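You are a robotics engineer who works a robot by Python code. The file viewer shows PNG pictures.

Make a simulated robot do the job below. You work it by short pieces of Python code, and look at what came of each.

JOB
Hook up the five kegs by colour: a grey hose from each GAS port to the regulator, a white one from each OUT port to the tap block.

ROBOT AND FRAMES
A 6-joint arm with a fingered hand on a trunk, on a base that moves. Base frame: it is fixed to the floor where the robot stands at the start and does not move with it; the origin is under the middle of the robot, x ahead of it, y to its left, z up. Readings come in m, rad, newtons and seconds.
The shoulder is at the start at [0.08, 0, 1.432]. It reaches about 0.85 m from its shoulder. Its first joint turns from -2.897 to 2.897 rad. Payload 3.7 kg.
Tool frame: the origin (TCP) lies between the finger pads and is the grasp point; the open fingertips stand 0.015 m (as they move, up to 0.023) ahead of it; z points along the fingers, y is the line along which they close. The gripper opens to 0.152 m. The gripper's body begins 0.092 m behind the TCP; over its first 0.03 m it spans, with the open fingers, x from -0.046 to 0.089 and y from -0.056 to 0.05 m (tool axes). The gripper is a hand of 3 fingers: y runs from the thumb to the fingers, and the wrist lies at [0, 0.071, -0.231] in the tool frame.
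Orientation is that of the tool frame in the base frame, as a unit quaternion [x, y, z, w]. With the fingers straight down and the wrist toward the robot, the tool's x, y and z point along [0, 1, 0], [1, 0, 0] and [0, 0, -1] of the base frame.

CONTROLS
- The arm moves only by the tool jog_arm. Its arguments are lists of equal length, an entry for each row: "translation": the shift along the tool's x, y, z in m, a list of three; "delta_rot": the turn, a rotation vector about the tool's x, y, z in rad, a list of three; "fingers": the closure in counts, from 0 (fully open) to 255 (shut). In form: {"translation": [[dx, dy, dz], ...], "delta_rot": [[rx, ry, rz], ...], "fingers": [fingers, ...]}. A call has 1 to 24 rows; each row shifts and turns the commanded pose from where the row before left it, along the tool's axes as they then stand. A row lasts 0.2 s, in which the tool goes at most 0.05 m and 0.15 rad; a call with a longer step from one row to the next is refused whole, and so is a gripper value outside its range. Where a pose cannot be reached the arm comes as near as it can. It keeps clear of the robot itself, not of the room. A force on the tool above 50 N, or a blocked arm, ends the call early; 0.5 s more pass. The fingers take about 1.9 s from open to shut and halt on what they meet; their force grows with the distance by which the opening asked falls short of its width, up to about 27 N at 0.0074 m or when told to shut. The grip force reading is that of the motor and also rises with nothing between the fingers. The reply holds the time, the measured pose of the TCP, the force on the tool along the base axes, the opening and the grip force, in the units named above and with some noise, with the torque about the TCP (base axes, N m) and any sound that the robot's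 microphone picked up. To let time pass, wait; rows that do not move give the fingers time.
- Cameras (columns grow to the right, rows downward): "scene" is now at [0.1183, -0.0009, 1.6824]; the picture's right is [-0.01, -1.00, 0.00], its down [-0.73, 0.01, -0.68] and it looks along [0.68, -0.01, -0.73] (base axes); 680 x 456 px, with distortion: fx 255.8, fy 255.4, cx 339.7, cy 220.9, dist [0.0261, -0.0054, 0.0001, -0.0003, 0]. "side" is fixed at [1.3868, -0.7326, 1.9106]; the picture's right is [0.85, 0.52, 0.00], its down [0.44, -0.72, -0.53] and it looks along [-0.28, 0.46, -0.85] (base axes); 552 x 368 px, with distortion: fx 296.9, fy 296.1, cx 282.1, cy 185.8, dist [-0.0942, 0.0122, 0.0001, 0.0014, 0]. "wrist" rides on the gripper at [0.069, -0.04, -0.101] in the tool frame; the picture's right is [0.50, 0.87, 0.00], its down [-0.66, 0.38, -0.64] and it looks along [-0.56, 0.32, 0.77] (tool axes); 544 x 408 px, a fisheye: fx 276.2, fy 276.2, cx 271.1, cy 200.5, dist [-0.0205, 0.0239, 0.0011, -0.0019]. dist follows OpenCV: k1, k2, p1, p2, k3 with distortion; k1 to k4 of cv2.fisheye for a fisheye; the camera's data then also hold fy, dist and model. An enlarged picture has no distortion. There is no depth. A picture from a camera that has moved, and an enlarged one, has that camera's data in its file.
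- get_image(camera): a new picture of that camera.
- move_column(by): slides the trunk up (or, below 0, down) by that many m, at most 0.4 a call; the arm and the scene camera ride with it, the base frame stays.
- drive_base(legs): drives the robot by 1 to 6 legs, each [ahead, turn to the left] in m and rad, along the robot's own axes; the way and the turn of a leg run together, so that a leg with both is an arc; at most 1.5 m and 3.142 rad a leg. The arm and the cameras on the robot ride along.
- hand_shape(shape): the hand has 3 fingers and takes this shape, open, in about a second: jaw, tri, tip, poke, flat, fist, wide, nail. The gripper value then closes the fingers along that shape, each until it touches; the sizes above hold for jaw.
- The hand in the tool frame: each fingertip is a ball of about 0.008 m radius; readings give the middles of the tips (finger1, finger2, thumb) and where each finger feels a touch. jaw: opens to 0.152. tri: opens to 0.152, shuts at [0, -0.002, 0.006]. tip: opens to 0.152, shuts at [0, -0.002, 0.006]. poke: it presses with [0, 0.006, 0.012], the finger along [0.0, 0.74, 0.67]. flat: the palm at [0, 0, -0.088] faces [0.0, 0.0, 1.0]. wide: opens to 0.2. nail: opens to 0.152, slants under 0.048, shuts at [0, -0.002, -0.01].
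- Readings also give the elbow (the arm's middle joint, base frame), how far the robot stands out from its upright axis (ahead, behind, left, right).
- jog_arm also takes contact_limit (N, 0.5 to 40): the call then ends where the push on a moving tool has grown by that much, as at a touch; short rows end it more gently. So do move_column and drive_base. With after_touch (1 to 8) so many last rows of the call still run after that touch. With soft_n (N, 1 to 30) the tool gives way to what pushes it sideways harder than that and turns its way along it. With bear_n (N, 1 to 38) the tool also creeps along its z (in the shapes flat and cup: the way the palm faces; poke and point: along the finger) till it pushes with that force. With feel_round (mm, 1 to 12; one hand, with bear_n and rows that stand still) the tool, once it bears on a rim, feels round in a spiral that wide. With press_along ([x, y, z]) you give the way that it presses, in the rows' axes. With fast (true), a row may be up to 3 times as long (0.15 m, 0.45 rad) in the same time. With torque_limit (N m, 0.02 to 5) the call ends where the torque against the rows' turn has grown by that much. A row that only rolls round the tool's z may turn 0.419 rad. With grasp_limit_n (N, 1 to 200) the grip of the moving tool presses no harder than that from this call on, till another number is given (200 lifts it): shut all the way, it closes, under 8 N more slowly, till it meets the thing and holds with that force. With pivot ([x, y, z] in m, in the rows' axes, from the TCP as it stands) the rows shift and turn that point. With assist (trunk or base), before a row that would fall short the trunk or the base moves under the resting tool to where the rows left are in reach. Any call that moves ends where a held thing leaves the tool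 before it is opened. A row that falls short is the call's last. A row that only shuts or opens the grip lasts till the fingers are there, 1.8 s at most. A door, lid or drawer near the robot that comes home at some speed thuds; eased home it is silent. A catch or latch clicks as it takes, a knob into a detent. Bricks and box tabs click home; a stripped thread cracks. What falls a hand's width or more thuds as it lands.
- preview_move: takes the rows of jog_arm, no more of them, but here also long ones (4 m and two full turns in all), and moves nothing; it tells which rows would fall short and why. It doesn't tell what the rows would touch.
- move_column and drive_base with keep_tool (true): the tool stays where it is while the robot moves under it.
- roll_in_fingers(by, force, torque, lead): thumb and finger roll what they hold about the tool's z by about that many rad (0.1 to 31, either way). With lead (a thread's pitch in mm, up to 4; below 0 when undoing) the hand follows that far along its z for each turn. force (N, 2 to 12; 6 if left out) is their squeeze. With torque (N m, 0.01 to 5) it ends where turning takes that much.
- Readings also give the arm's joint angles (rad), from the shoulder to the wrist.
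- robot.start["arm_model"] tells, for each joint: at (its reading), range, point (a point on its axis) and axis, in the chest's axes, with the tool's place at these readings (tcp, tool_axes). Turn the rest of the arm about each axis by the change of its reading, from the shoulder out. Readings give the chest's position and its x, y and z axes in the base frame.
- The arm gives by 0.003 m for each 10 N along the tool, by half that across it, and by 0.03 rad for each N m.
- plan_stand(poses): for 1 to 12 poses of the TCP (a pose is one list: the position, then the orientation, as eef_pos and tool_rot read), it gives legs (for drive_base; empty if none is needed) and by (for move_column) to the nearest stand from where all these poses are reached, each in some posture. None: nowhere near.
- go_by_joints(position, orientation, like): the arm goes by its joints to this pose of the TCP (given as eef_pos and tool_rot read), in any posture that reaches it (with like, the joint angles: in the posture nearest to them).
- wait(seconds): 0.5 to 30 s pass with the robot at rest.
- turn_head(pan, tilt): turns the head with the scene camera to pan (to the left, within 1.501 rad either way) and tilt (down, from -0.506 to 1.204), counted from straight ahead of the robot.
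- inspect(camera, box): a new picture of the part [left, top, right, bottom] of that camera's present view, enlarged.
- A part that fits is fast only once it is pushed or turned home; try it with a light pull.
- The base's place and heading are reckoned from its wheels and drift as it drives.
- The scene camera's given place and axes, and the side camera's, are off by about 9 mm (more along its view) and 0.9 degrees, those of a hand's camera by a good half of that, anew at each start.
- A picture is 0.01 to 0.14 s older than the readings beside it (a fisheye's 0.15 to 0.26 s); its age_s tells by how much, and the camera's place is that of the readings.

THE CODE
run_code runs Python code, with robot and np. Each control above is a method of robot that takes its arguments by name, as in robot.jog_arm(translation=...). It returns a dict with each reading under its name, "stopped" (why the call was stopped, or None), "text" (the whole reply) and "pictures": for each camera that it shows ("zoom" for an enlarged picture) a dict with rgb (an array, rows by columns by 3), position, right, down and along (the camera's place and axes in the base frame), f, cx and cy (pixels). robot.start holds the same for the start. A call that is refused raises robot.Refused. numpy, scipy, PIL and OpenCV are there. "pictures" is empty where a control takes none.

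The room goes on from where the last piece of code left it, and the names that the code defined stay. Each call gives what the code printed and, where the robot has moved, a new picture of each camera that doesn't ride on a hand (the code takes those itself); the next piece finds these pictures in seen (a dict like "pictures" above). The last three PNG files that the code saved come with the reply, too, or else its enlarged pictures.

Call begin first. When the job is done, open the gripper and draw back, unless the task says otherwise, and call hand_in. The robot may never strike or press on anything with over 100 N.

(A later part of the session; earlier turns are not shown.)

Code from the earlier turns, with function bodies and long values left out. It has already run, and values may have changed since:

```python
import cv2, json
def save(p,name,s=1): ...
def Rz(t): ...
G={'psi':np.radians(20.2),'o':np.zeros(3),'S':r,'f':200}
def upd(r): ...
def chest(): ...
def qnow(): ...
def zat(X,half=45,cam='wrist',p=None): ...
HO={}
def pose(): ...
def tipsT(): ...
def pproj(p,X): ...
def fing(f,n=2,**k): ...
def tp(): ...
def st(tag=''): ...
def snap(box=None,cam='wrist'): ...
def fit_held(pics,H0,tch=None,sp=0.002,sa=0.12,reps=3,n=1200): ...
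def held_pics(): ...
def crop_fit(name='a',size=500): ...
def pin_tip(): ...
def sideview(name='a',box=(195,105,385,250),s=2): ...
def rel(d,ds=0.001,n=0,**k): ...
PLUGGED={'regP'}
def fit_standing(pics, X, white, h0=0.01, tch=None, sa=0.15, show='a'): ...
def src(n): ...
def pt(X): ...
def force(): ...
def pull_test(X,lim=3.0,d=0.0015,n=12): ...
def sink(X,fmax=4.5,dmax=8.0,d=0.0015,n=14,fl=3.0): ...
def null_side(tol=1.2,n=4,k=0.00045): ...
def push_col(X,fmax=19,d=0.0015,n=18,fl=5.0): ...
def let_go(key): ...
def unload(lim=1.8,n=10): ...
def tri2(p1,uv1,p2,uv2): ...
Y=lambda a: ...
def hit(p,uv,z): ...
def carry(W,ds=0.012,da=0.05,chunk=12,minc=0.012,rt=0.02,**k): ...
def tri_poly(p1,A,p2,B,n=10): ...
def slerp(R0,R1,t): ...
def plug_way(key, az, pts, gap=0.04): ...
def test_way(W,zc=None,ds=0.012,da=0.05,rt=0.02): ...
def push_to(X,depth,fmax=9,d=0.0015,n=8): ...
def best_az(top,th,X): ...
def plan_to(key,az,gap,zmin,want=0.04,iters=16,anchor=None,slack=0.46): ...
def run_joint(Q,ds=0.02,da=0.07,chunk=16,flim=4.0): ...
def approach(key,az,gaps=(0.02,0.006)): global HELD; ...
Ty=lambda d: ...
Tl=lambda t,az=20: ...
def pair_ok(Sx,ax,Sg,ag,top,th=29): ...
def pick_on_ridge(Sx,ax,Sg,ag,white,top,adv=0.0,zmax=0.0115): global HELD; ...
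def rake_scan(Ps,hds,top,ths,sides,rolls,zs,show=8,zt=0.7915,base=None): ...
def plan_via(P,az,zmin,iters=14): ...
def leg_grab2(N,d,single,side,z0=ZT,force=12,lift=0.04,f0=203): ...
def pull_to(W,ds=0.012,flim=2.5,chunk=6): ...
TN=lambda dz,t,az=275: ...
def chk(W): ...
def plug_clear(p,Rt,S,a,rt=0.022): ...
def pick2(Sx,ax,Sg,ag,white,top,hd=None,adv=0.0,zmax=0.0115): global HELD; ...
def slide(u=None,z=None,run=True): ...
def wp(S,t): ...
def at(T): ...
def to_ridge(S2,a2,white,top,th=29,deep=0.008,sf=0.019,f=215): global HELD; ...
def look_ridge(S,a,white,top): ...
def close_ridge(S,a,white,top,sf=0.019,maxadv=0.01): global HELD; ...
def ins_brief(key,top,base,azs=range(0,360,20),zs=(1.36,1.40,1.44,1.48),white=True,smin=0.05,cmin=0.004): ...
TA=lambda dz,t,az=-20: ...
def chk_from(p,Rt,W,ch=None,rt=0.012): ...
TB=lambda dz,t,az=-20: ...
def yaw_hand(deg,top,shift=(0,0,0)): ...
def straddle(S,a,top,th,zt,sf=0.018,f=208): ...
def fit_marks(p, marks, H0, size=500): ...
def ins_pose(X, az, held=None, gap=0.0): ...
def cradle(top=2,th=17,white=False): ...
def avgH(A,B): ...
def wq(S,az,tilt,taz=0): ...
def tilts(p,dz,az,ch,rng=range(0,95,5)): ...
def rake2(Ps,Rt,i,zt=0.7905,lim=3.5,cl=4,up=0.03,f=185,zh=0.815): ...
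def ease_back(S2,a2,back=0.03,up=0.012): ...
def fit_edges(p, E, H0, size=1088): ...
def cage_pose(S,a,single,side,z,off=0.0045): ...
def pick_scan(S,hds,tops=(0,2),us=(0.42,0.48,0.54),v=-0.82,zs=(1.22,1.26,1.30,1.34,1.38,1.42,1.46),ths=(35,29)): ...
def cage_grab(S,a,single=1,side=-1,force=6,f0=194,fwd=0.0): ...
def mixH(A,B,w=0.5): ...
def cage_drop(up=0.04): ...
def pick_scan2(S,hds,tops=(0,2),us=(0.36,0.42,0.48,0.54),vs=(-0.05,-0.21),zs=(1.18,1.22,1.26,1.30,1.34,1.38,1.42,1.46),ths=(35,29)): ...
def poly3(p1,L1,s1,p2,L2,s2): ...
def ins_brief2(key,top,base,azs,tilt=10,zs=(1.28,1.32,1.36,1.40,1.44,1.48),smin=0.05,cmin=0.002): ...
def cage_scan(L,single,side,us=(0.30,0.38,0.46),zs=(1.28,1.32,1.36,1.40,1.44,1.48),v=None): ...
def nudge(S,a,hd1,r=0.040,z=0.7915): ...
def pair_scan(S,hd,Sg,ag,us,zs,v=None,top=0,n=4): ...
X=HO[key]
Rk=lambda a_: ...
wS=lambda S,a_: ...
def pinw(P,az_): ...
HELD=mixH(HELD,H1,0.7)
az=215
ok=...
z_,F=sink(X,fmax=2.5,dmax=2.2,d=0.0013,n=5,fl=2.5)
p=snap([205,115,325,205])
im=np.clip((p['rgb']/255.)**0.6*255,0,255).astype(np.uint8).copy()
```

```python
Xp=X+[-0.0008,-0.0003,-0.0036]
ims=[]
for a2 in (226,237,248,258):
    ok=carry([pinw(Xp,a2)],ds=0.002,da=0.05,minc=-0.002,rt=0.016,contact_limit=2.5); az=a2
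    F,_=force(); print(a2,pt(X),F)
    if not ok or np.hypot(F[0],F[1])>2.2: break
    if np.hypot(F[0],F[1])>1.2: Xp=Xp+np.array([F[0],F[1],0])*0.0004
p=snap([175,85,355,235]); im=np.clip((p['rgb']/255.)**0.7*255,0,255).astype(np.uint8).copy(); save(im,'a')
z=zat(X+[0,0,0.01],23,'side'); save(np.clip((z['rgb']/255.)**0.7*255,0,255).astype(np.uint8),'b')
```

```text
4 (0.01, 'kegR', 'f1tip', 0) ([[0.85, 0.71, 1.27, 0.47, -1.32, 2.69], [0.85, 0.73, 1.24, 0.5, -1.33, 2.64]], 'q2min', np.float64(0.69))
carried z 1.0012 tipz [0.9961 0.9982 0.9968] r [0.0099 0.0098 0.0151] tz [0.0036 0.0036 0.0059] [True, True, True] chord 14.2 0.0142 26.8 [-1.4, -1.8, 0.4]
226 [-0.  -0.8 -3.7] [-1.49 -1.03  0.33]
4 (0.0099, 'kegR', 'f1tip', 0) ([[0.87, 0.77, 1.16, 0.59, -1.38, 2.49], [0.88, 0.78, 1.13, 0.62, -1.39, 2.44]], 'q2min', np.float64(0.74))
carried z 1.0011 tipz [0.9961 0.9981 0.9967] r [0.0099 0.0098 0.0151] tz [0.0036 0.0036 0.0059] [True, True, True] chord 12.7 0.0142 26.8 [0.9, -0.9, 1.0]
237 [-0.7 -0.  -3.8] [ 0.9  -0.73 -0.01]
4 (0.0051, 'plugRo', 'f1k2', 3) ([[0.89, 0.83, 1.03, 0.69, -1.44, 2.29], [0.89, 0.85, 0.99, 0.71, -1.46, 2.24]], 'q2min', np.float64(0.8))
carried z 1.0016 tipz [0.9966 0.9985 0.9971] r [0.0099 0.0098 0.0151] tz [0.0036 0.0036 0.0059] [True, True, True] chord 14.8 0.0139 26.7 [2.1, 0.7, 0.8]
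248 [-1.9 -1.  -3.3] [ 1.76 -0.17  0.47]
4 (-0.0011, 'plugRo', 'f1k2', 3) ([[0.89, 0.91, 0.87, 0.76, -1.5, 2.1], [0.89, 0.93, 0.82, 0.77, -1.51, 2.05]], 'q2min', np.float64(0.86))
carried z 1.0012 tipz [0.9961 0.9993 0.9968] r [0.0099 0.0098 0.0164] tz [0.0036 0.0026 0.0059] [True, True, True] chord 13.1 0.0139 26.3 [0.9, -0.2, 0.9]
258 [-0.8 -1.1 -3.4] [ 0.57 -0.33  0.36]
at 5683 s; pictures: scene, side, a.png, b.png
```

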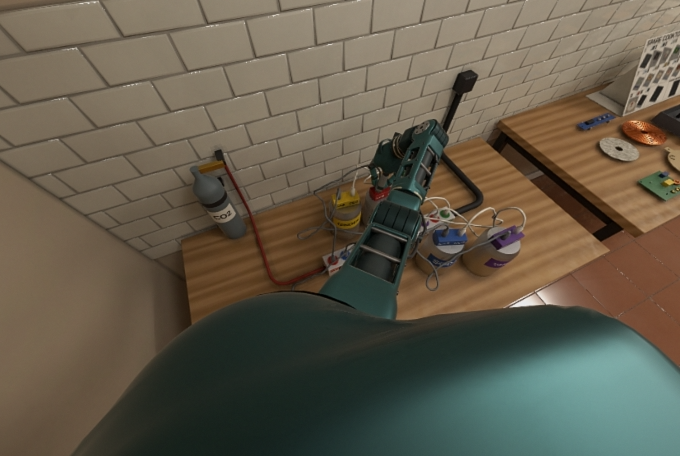

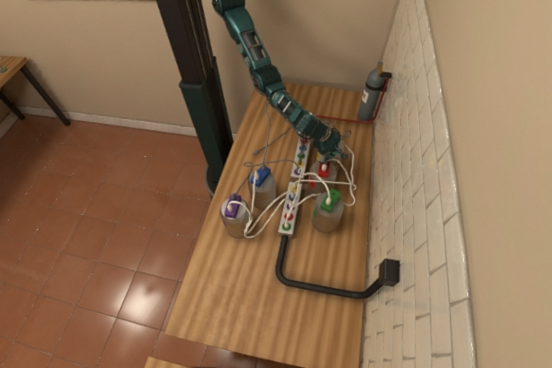

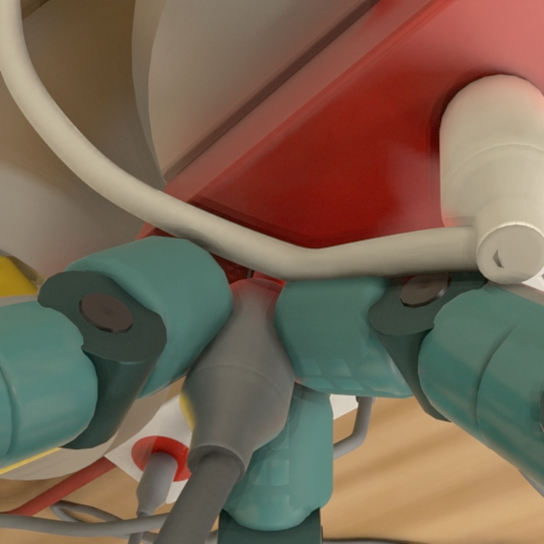

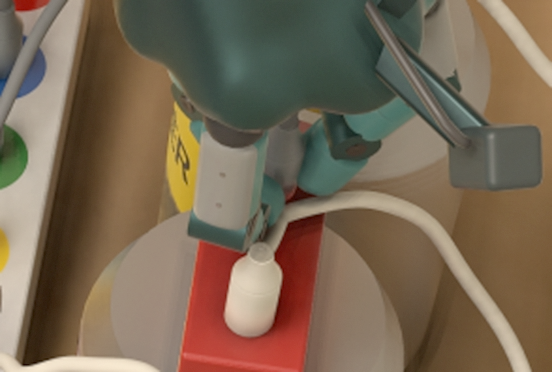

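```python
Xp=pin_tip()
ok=carry([pinw(Xp+[0,0,-0.001],253)],ds=0.002,da=0.05,minc=-0.003,rt=0.016,contact_limit=2.5); az=253
z_,F=sink(X,fmax=3.0,dmax=7.3,d=0.0013,n=6,fl=2.5); print(pt(X),F); st()
p=snap([175,85,355,235]); im=np.clip((p['rgb']/255.)**0.7*255,0,255).astype(np.uint8).copy(); save(im,'a')
z=zat(X+[0,0,0.01],23,'side'); save(np.clip((z['rgb']/255.)**0.7*255,0,255).astype(np.uint8),'b')
```

```text
2 (-0.0001, 'plugRo', 'f1k2', 0) ([[0.89, 0.89, 0.9, 0.74, -1.48, 2.14], [0.89, 0.89, 0.9, 0.74, -1.48, 2.14]], 'q2min', np.float64(0.89))
carried z 1.0013 tipz [0.9962 0.9993 0.9969] r [0.0099 0.0098 0.0164] tz [0.0036 0.0026 0.0059] [True, True, True] chord 13.7 0.0139 26.8 [-0.3, 0.1, 0.9]
[(-5.2, 1.6, 0.6), (-5.9, 2.9, 1.6), (-6.1, 4.4, 0.6)]
[-0.7 -1.  -6.1] [ 0.62 -0.12  4.39]
 z 0.9988 tipz [0.9937 0.9968 0.9944] r [0.0099 0.0098 0.0164] tz [0.0036 0.0026 0.0059] [True, True, True] chord 12.5 0.014 26.9 [-0.2, 0.1, 3.6]
at 5688 s; pictures: scene, side, a.png, b.png
```

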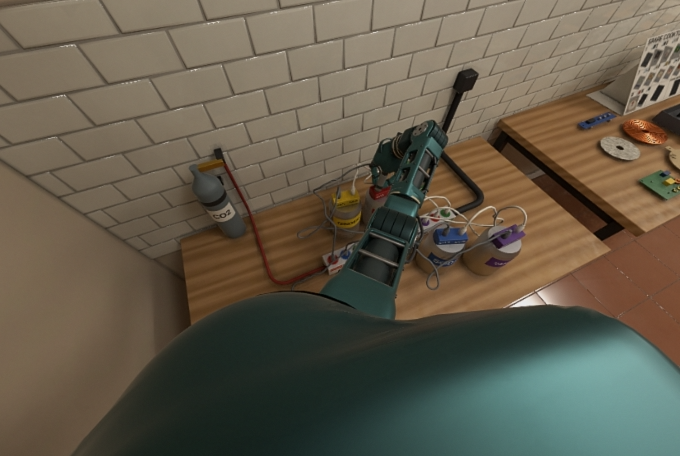

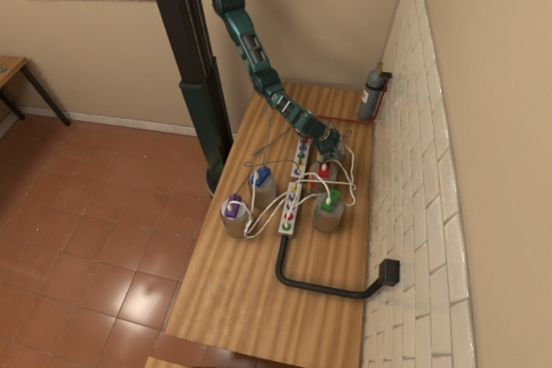

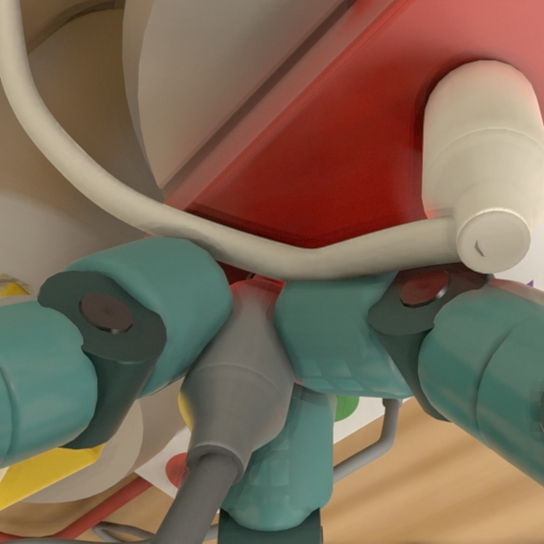

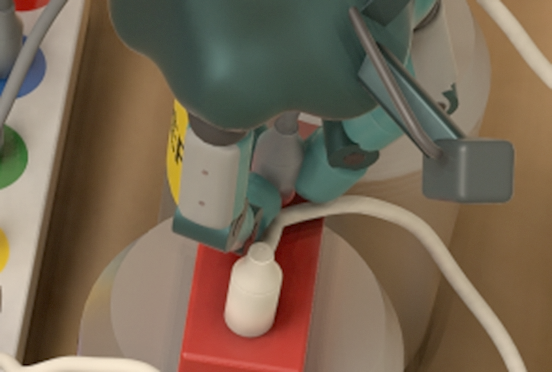

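```python
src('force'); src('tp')
r=upd(robot.wait(seconds=1.5)); print(r['text'][:1500])
print(pose()[0]-X)
```

```text
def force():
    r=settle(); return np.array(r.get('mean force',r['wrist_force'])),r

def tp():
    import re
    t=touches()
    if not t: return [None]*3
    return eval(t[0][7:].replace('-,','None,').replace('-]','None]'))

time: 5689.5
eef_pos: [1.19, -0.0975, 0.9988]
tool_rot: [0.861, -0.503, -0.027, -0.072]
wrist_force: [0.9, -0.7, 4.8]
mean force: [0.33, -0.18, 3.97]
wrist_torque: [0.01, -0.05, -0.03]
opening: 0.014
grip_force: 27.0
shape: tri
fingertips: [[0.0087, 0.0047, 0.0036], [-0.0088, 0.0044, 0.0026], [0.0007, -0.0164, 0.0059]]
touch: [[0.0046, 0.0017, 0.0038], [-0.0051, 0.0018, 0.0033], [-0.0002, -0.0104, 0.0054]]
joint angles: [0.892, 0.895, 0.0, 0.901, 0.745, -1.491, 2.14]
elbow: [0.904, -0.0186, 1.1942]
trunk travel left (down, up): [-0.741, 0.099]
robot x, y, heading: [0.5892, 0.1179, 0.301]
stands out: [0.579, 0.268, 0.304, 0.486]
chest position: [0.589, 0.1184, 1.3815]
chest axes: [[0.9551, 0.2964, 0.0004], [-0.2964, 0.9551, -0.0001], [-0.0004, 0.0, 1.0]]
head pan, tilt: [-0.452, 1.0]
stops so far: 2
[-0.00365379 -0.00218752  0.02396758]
at 5690 s; pictures: scene, side
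```

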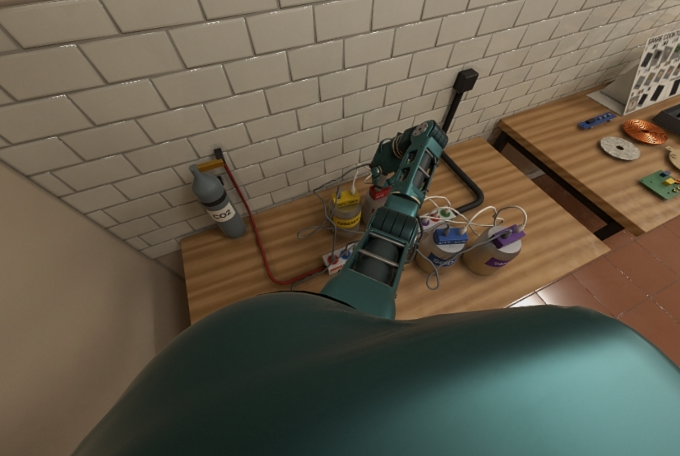

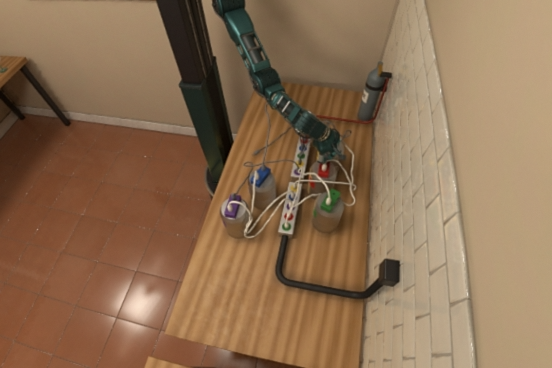

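```python
def ft(n=8):
    Fs=[];Ts=[]
    for i in range(n):
        r=upd(robot.wait(seconds=0.5)); Fs.append(r.get('mean force',r['wrist_force'])); Ts.append(r['wrist_torque'])
    return np.mean(Fs,0),np.mean(Ts,0),np.std(Ts,0)/np.sqrt(n)
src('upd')
F,T,sT=ft(10); print(F,T,sT)
H1=fit_held(held_pics()[:1],HELD,tp()); crop_fit('a') if False else None
pp,RR=pose(); print(RR@H1['a'],RR@HELD['a'],(pp+RR@H1['S']-X)*1000)
p=snap([225,140,305,200]); im=np.clip((p['rgb']/255.)**0.5*255,0,255).astype(np.uint8).copy()
for P,c in ((X,(0,255,0)),(pin_tip(),(0,255,255))):
    u,v=pproj(p,P); cv2.circle(im,(int(u),int(v)),4,c,1)
save(im,'a')
```

```text
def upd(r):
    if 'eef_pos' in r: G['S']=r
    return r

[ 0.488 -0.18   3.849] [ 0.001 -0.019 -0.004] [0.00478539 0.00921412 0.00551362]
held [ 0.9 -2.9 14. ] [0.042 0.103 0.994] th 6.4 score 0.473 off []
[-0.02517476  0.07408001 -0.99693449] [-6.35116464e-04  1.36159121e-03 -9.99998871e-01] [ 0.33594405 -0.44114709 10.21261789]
at 5695 s; pictures: scene, side, a.png
```

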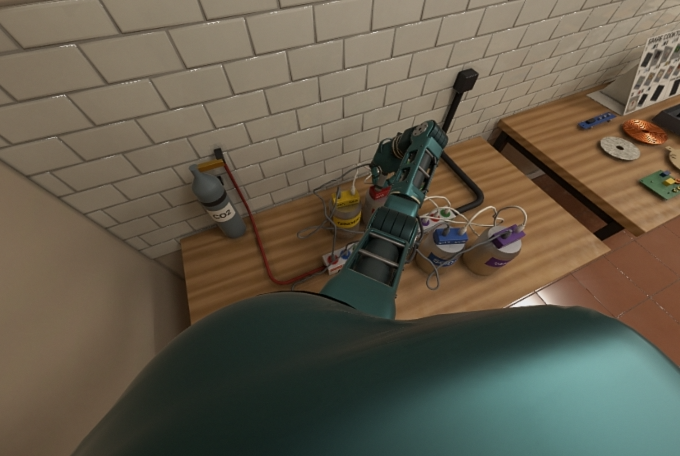

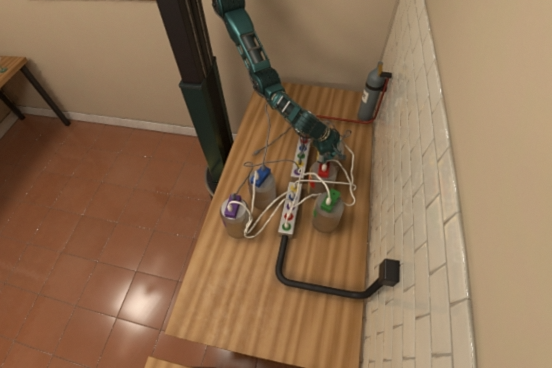

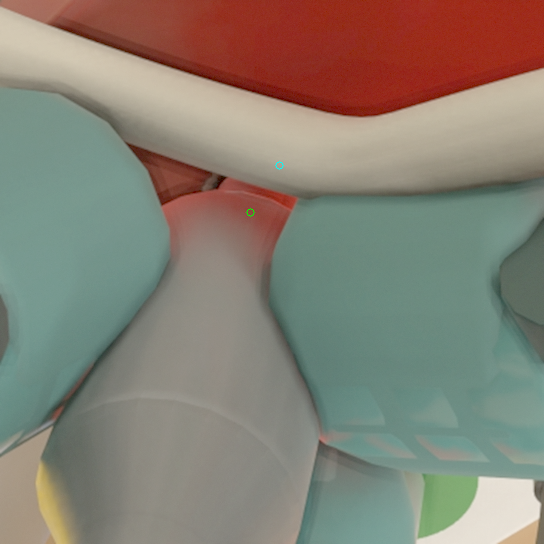

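```python
unload(1.2,3)
HELD=mixH(HELD,H1,0.75); print(pt(X))
d=pt(X)[2]/1000
ok=carry([pinw(X+[0,0,d],251)],ds=0.002,da=0.03,minc=-0.004,rt=0.016,contact_limit=3); az=251
F,s=null_side(0.8); print(pt(X),F)
z_,F=sink(X,fmax=3.5,dmax=8.3,d=0.0013,n=6,fl=2.5); print(pt(X),F); st()
p=snap([175,85,355,235]); im=np.clip((p['rgb']/255.)**0.7*255,0,255).astype(np.uint8).copy(); save(im,'a')
z=zat(X+[0,0,0.01],23,'side'); save(np.clip((z['rgb']/255.)**0.7*255,0,255).astype(np.uint8),'b')
```

```text
unload [3.6, 3.0, -1.1]
[-0.1  0.2 -4.8]
3 (0.0014, 'plugRo', 'f1k2', 0) ([[0.89, 0.84, 1.01, 0.72, -1.49, 2.18], [0.88, 0.82, 1.06, 0.7, -1.48, 2.2]], 'q2min', np.float64(0.82))
carried z 1.0003 tipz [0.9957 0.9978 0.9962] r [0.0099 0.0098 0.0164] tz [0.0036 0.0026 0.0059] [True, True, True] chord 12.6 0.0139 27.3 [0.5, -0.6, -0.3]
[-0.4  0.3 -4.9] [-0.66  0.24  0.43]
[(-4.8, 2.4, 0.6), (-5.7, 3.4, 0.8), (-6.0, 4.6, 0.8)]
[ 0.  -0.6 -6. ] [ 0.63 -0.53  4.62]
 z 0.9978 tipz [0.9932 0.9953 0.9938] r [0.0099 0.0098 0.0164] tz [0.0036 0.0026 0.0059] [True, True, True] chord 13.1 0.014 27.2 [-0.6, 0.2, 5.5]
at 5705 s; pictures: scene, side, a.png, b.png
```

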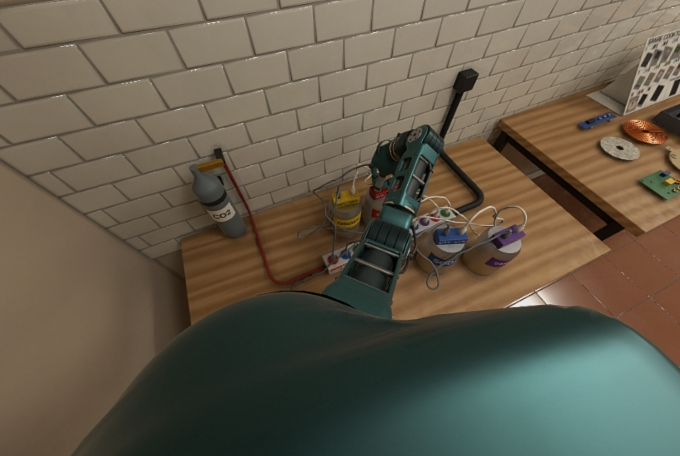

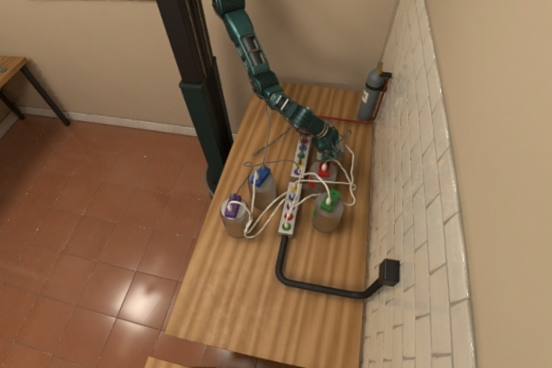

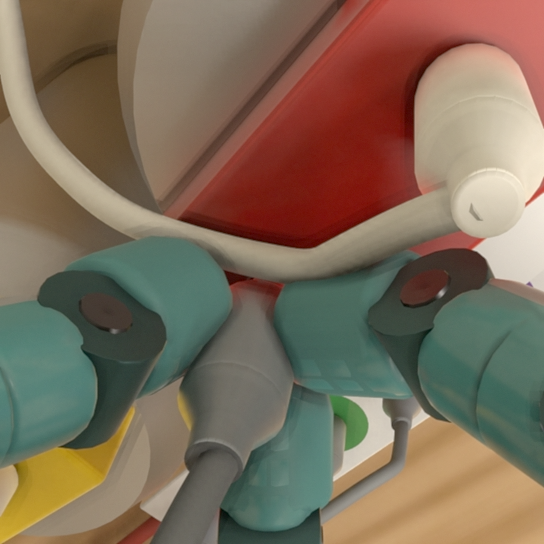

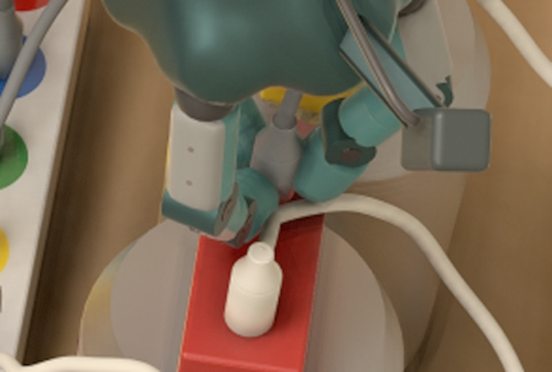

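```python
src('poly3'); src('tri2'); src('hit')
pw,ps=p,z
P=poly3(pw,[(440,205),(380,235),(315,264),(260,258),(210,245),(160,230),(110,207)],ps,[(268,243),(270,228),(277,215),(295,210),(315,207),(335,203),(360,203),(390,213)])
```

```text
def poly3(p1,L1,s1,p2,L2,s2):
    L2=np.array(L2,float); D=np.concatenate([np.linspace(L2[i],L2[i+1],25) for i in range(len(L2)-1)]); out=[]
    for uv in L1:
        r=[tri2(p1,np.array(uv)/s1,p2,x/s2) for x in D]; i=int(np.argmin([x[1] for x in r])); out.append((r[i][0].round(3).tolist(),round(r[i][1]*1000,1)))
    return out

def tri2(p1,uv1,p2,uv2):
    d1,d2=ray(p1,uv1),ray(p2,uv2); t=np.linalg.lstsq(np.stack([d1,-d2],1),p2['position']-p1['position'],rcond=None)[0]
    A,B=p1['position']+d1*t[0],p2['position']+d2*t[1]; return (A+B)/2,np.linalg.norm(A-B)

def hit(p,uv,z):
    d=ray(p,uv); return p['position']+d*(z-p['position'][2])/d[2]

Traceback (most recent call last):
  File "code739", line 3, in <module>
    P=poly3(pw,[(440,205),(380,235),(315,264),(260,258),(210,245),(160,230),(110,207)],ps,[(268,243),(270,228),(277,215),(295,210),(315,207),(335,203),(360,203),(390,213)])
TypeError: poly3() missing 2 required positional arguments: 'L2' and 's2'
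at 5705 s; pictures: none, as the robot has not moved
```

```python
L1=[(440,205),(380,235),(315,264),(260,258),(210,245),(160,230),(110,207)]
L2=np.array([(266,250),(270,228),(277,215),(295,210),(315,207),(335,203),(360,203),(390,213)],float); D=np.concatenate([np.linspace(L2[i],L2[i+1],25) for i in range(len(L2)-1)])
for uv in L1:
    r=[tri2(pw,np.array(uv),ps,x) for x in D]; i=int(np.argmin([x[1] for x in r])); e=(r[i][0]-X)*1000; print(uv,D[i].round(),e.round(1),round(np.hypot(e[0],e[1]),1),round(r[i][1]*1000,1))
print('Ro top',(tri2(pw,np.array([487,203]),ps,np.array([260,252]))[0]-X)*1000,tri2(pw,np.array([487,203]),ps,np.array([260,252]))[1], (HO['Ro']-X)*1000)
print((tipsT()-X)*1000)
```

```text
(440, 205) [337. 203.] [ 18.4 -55.8  78.6] 58.8 0.0
(380, 235) [324. 205.] [ 15.4 -47.9  66.5] 50.3 0.0
(315, 264) [298. 210.] [  8.8 -29.4  38.5] 30.7 0.0
(260, 258) [273. 223.] [ 3.5 -1.  -6.8] 3.6 0.0
(210, 245) [315. 207.] [15.4 -9.6 15.8] 18.2 0.0
(160, 230) [266. 250.] [   7.8   93.  -146.2] 93.3 0.0
(110, 207) [358. 203.] [29.6  1.9  6.4] 29.7 0.0
Ro top [ -0.67793465 -46.39255079  35.80733482] 0.0008296117038508493 [-6.83304593e-01 -4.56466140e+01 -2.76116286e-02]
[[ -6.83250597 -10.39138835  18.42995652]
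 [ -9.95926654   6.73283297  20.50947876]
 [ 12.48611796   1.48381763  18.94981444]]
at 5705 s; pictures: none, as the robot has not moved
```

```python
im=cv2.resize(np.clip((ps['rgb']/255.)**0.7*255,0,255).astype(np.uint8),None,fx=3,fy=3,interpolation=cv2.INTER_CUBIC)
for h,c in ((0.004,(0,255,0)),(0.010,(255,255,0)),(0.016,(0,255,255))):
    Q=np.array([hit(pw,np.array(uv),X[2]+h) for uv in L1[1:]]); print(h,((Q-X)*1000)[:,:2].round(1).tolist())
    for q in Q:
        u,v=pproj(ps,q); cv2.circle(im,(int(u*3+1),int(v*3+1)),4,c,-1)
u,v=pproj(ps,X); cv2.circle(im,(int(u*3),int(v*3)),5,(255,0,255),-1)
save(im[400:900,600:1250],'a')
```

```text
0.004 [[-5.3, -23.6], [-1.3, -12.4], [6.0, -6.8], [13.5, -2.8], [21.2, 0.9], [29.6, 3.4]]
0.01 [[-3.3, -26.0], [0.4, -15.4], [7.3, -10.0], [14.5, -6.2], [21.8, -2.7], [29.7, -0.4]]
0.016 [[-1.3, -28.3], [2.2, -18.3], [8.7, -13.3], [15.4, -9.7], [22.3, -6.4], [29.8, -4.2]]
at 5705 s; pictures: a.png
```

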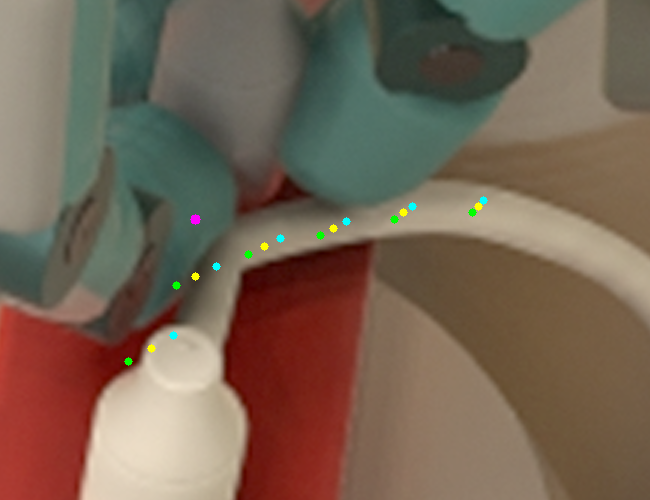

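```python
sn=push_col(X,fmax=8.5,fl=3.0,n=6); print(sn,pt(X)); st()
p=snap([175,85,355,235]); im=np.clip((p['rgb']/255.)**0.7*255,0,255).astype(np.uint8).copy(); save(im,'a')
z=zat(X+[0,0,0.01],23,'side'); save(np.clip((z['rgb']/255.)**0.7*255,0,255).astype(np.uint8),'b')
H1=fit_held(held_pics()[:1],HELD,tp()); pp,RR=pose(); print(RR@H1['a'],(pp+RR@H1['S']-X)*1000)
```

```text
[(-8.5, 3.4, 0.5), (-10.1, 3.1, 0.7), (-10.0, 4.8, 0.5), (-10.0, 6.5, 0.8), (-10.0, 8.1, 1.0), (-11.6, 9.7, 1.1)]
False [  1.3  -0.1 -11.6]
 z 0.9923 tipz [0.9877 0.9897 0.9883] r [0.0099 0.0098 0.0164] tz [0.0036 0.0026 0.0059] [True, True, True] chord 12.7 0.0144 26.5 [-0.2, 1.3, 10.0]
held [-0.5 -3.1 11.8] [-0.049  0.13   0.99 ] th 8.0 score 0.478 off []
[-0.03547659  0.10184907 -0.99416708] [1.00861265 1.27301431 6.16665626]
at 5712 s; pictures: scene, side, a.png, b.png
```

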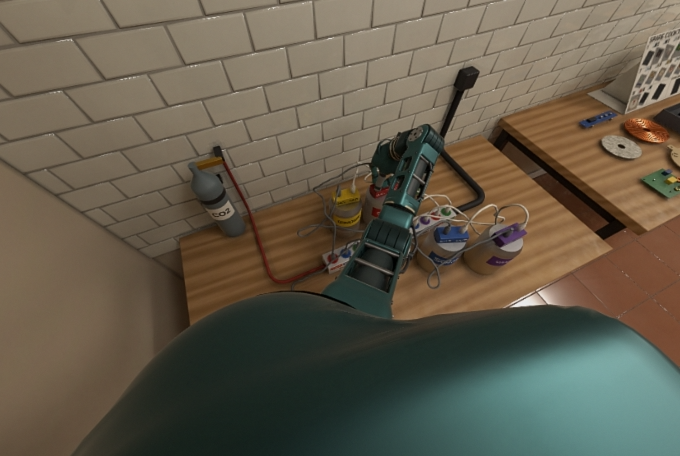

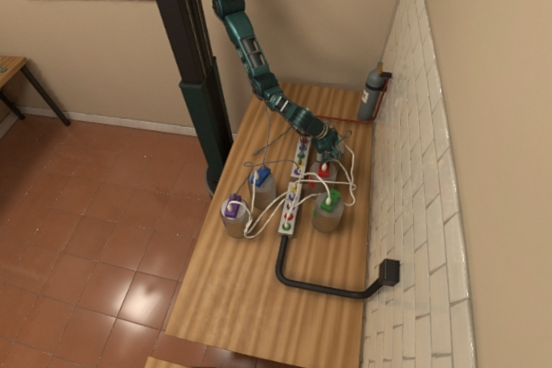

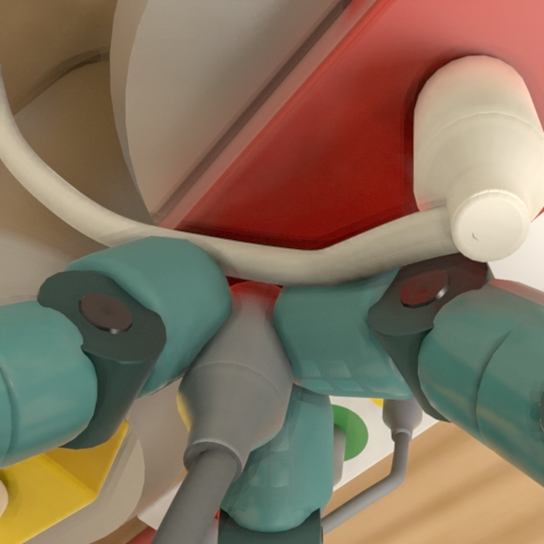

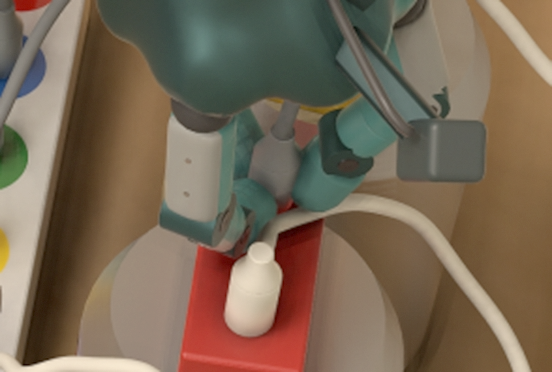

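```python
F,T,sT=ft(8); print(F,T,sT,G['psi'])
zc=-0.022
y=(T[0]+zc*F[1])/F[2]; x=(zc*F[0]-T[1])/F[2]
print('contact (base axes) mm',x*1000,y*1000,' table',Rz(-G['psi'])@np.array([x,y,0])*1000,'pin rel TCP',(X-pose()[0])*1000)
print(tp()); print((tipsT()-X)*1000)
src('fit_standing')
```

```text
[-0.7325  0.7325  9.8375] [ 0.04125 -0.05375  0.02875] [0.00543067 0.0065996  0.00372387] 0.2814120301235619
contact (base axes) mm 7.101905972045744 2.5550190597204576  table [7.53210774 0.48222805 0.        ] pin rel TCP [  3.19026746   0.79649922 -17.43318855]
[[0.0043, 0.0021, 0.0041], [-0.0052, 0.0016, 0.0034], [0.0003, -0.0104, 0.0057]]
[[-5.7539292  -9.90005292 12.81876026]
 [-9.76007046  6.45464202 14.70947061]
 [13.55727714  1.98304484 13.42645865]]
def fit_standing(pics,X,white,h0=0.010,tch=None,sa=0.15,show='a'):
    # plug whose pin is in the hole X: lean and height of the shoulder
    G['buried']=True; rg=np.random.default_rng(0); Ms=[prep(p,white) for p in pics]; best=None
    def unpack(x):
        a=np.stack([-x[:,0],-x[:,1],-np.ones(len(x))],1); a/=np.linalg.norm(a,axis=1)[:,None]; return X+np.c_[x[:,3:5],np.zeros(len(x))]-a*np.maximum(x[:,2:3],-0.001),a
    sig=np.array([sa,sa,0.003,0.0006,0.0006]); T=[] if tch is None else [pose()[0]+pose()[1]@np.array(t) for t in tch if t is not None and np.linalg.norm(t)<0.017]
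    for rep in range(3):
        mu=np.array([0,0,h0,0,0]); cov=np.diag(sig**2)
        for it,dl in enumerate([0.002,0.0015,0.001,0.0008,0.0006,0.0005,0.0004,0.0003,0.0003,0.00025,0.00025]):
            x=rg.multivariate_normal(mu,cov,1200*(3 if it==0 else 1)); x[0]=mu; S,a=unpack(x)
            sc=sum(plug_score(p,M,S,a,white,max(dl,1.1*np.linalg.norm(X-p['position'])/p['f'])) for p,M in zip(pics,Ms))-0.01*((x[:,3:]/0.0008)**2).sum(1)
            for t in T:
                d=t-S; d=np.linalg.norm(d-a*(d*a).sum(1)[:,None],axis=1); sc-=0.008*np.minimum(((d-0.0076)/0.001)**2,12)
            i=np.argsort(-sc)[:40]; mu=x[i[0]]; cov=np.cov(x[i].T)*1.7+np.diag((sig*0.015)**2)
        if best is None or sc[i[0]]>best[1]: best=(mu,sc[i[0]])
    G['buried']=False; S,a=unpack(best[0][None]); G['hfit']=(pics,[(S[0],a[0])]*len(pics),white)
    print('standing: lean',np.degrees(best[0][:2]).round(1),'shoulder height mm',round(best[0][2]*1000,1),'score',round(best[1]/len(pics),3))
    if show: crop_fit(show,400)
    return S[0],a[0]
at 5716 s; pictures: scene, side
```

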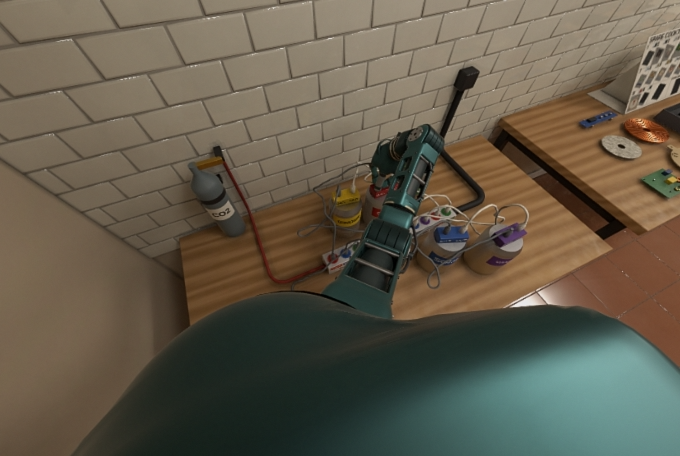

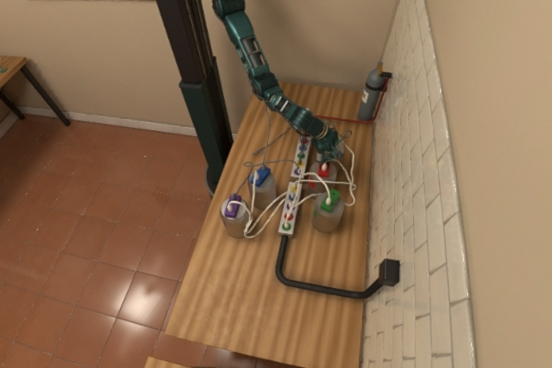

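```python
unload(1.5,8); print(pt(X)); F,s=null_side(0.8); print(F)
fing(224); st('224')
rel([0,0,0.003],0.002,contact_limit=3); fing(216); st('216')
rel([0,0,0.004],0.002,contact_limit=3); st('up')
pics=[snap([185,105,345,265]),zat(X+[0,0,0.02],23,'side')]; Ss,as_=fit_standing(pics,X,False,h0=0.005,sa=0.05,show='b')
print((tipsT()-X)*1000)
save(pics[0],'a')
```

```text
unload [9.9, 8.8, 5.8, 4.1, 1.1]
[ -0.   -0.1 -12. ]
[0.05 0.5  0.74]
224 z 0.9913 tipz [0.9834 0.9849 0.988 ] r [0.0182 0.0184 0.0178] tz [0.006  0.0065 0.0053] [False, False, True] chord None 0.0209 0.1 [0.5, 0.9, -0.1]
216 z 0.9955 tipz [0.9872 0.989  0.9916] r [0.02   0.02   0.0188] tz [0.0062 0.0065 0.0061] [False, False, False] chord None 0.0239 0.1 [0.7, -0.2, -0.3]
up z 1.0 tipz [0.9917 0.9935 0.9963] r [0.02   0.02   0.0206] tz [0.0062 0.0065 0.006 ] [False, False, False] chord None 0.0239 0.2 [-0.1, 0.1, 0.5]
standing: lean [-0.5 -4.3] shoulder height mm 8.3 score 0.514
[[-10.05536211 -19.36586565  16.9349467 ]
 [-17.00486261  14.38589683  18.69930854]
 [ 16.38418362   3.06929928  21.52883355]]
at 5725 s; pictures: scene, side, b.png, a.png
```

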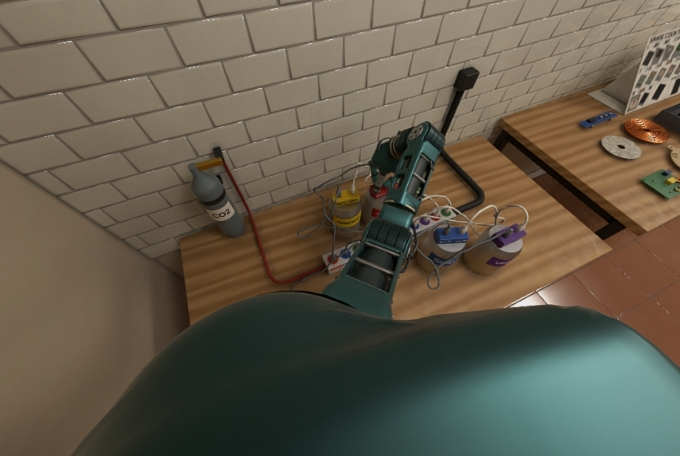

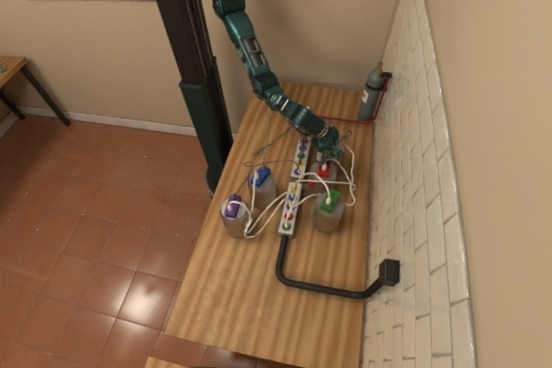

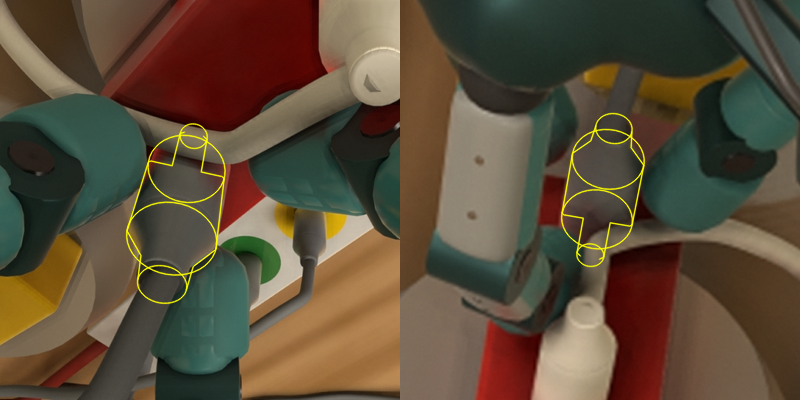

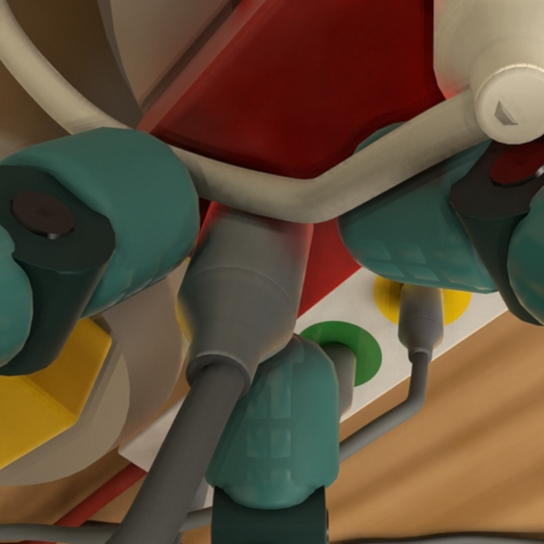

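```python
rel([0,0,0.0025],0.002,contact_limit=3)
fing(255,4,grasp_limit_n=7); st('7N'); F,s=null_side(1.0); print(F); fing(255,3,grasp_limit_n=200); st('shut'); print(tp())
pics=[snap([185,105,345,265]),zat(X+[0,0,0.02],23,'side')]; Ss,as_=fit_standing(pics,X,False,h0=0.006,tch=tp(),sa=0.05,show='b')
print((tipsT()-X)*1000); save(pics[0],'a')
```

```text
7N z 1.0016 tipz [0.9941 0.9957 0.9984] r [0.011  0.0117 0.0174] tz [0.0064 0.0059 0.0051] [True, True, True] chord 14.6 0.0126 5.3 [-2.0, -0.1, -1.3]
[ 0.09 -0.49 -0.02]
shut z 1.0018 tipz [0.9949 0.9961 0.9984] r [0.0092 0.0108 0.0178] tz [0.0059 0.0059 0.0053] [True, True, True] chord 13.9 0.011 18.9 [-0.3, -1.0, 0.6]
[[0.0044, 0.0016, 0.0057], [-0.005, 0.0006, 0.0065], [0.0003, -0.0122, 0.006]]
standing: lean [ 1.3 -0.4] shoulder height mm 6.4 score 0.428
[[ -8.95604131  -9.54223099  20.10594214]
 [-11.54607476   8.04614776  21.29785644]
 [ 11.65764523   2.38212411  23.64651874]]
at 5732 s; pictures: scene, side, b.png, a.png
```

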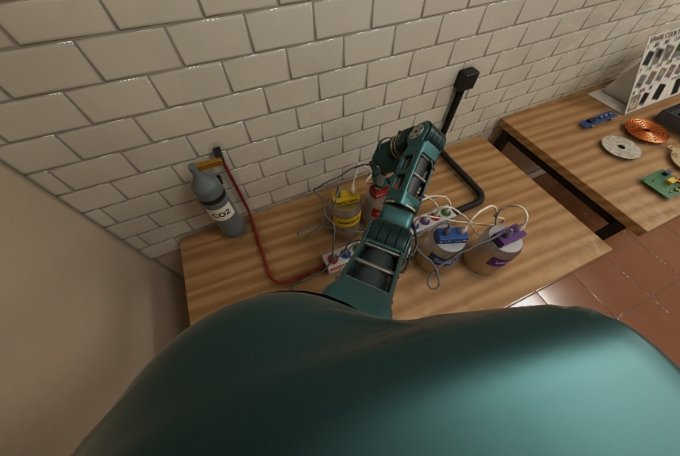

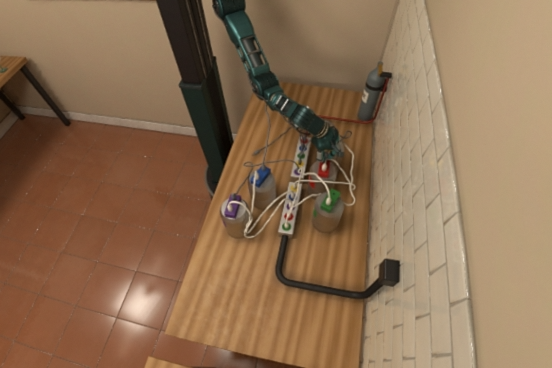

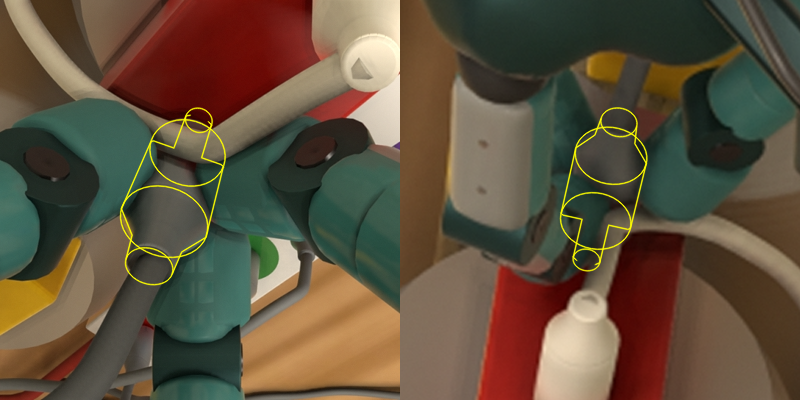

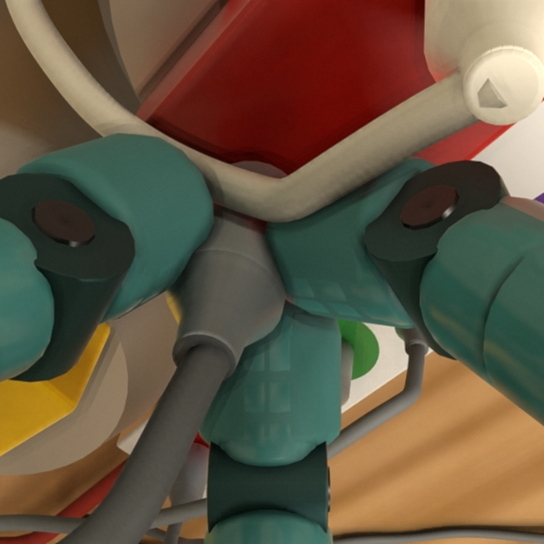

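```python
pp,RR=pose(); Ss=X+[0,0,0.0055]; HELD={'S':RR.T@(Ss-pp),'a':RR.T@np.array([0,0,-1.]),'white':False}; print(pt(X))
sn=push_col(X,fmax=17,fl=3.5); print(sn,pt(X)); st()
if sn: pull_test(X,lim=1.5)
p=snap([175,85,355,235]); im=np.clip((p['rgb']/255.)**0.7*255,0,255).astype(np.uint8).copy(); save(im,'a')
z=zat(X+[0,0,0.01],23,'side'); save(np.clip((z['rgb']/255.)**0.7*255,0,255).astype(np.uint8),'b')
```

```text
[ 0.   0.  -9.6]
['heard: snap']
[(-10.3, 0.1, 1.0), (-10.7, 2.0, 0.1), (-10.4, 4.4, 0.4), (-10.4, 5.6, 0.4), (-10.4, 8.5, 0.3), (-12.2, 9.4, 0.6), (-12.2, 11.4, 0.5), (-13.1, 10.8, 0.3), (-14.3, 10.3, 0.4, 'SNAP'), (-15.5, 11.2, 0.6)]
True [  0.1  -0.5 -15.5]
 z 0.9958 tipz [0.9901 0.9904 0.9914] r [0.0079 0.0091 0.0174] tz [0.0049 0.0053 0.0064] [True, True, True] chord 15.4 0.0123 26.9 [0.3, -0.8, 11.1]
pull [(-15.4, 9.1), (-15.2, 7.1), (-15.3, 5.7), (-15.7, 3.0), (-15.4, 1.6), (-14.9, 0.0), (-14.7, -0.2), (-15.1, -3.7)]
at 5752 s; pictures: scene, side, a.png, b.png
```

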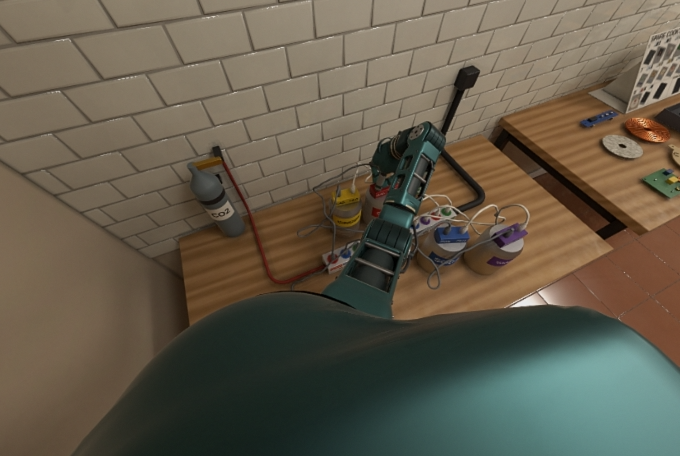

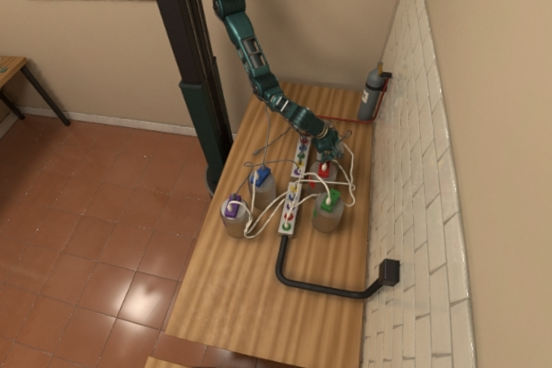

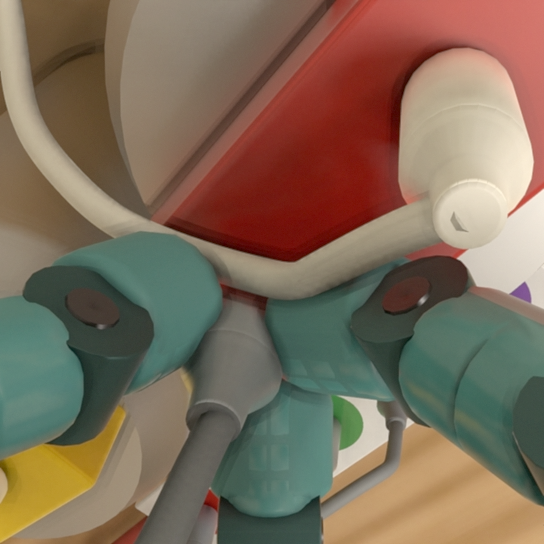

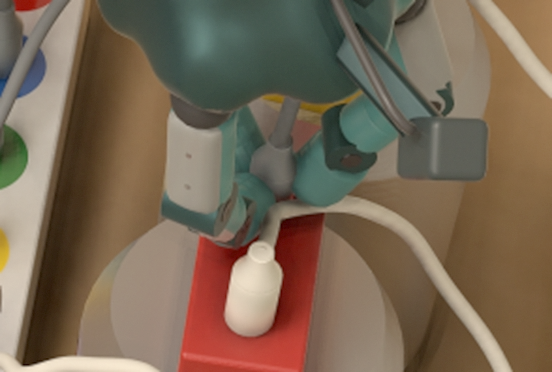

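```python
let_go('Rg'); print(PLUGGED, len(PLUGGED))
p=snap(); save(p,'a',2)
sideview('b',(250,90,400,240),1)
print(pose()[0],qnow().round(2),chest()[0] if isinstance(chest(),tuple) else chest())
```

```text
214 z 1.0016 tipz [0.9933 0.9962 0.997 ] r [0.0194 0.0211 0.0214] tz [0.0062 0.0054 0.0069] [False, False, False] chord None 0.0254 0.0 [0.1, 0.2, 1.4]
off z 1.039 tipz [1.0298 1.033  1.0362] r [0.0243 0.0248 0.0257] tz [0.0067 0.0061 0.0057] [False, False, False] chord None 0.033 0.1 [0.5, -0.3, 0.1]
{'regP', 'Yg', 'Bo', 'regB', 'tapB', 'tapR', 'Go', 'tapG', 'regR', 'regY', 'Bg', 'Pg', 'Ro', 'tapP', 'tapY', 'Rg', 'Yo', 'Po', 'regG'} 19
[ 1.07380713 -0.45227382  1.03904242] [ 0.89  0.86  1.17  0.71 -1.59  2.29] [ 0.55821796 -0.07845299  1.372     ]
at 5759 s; pictures: scene, side, a.png, b.png
```

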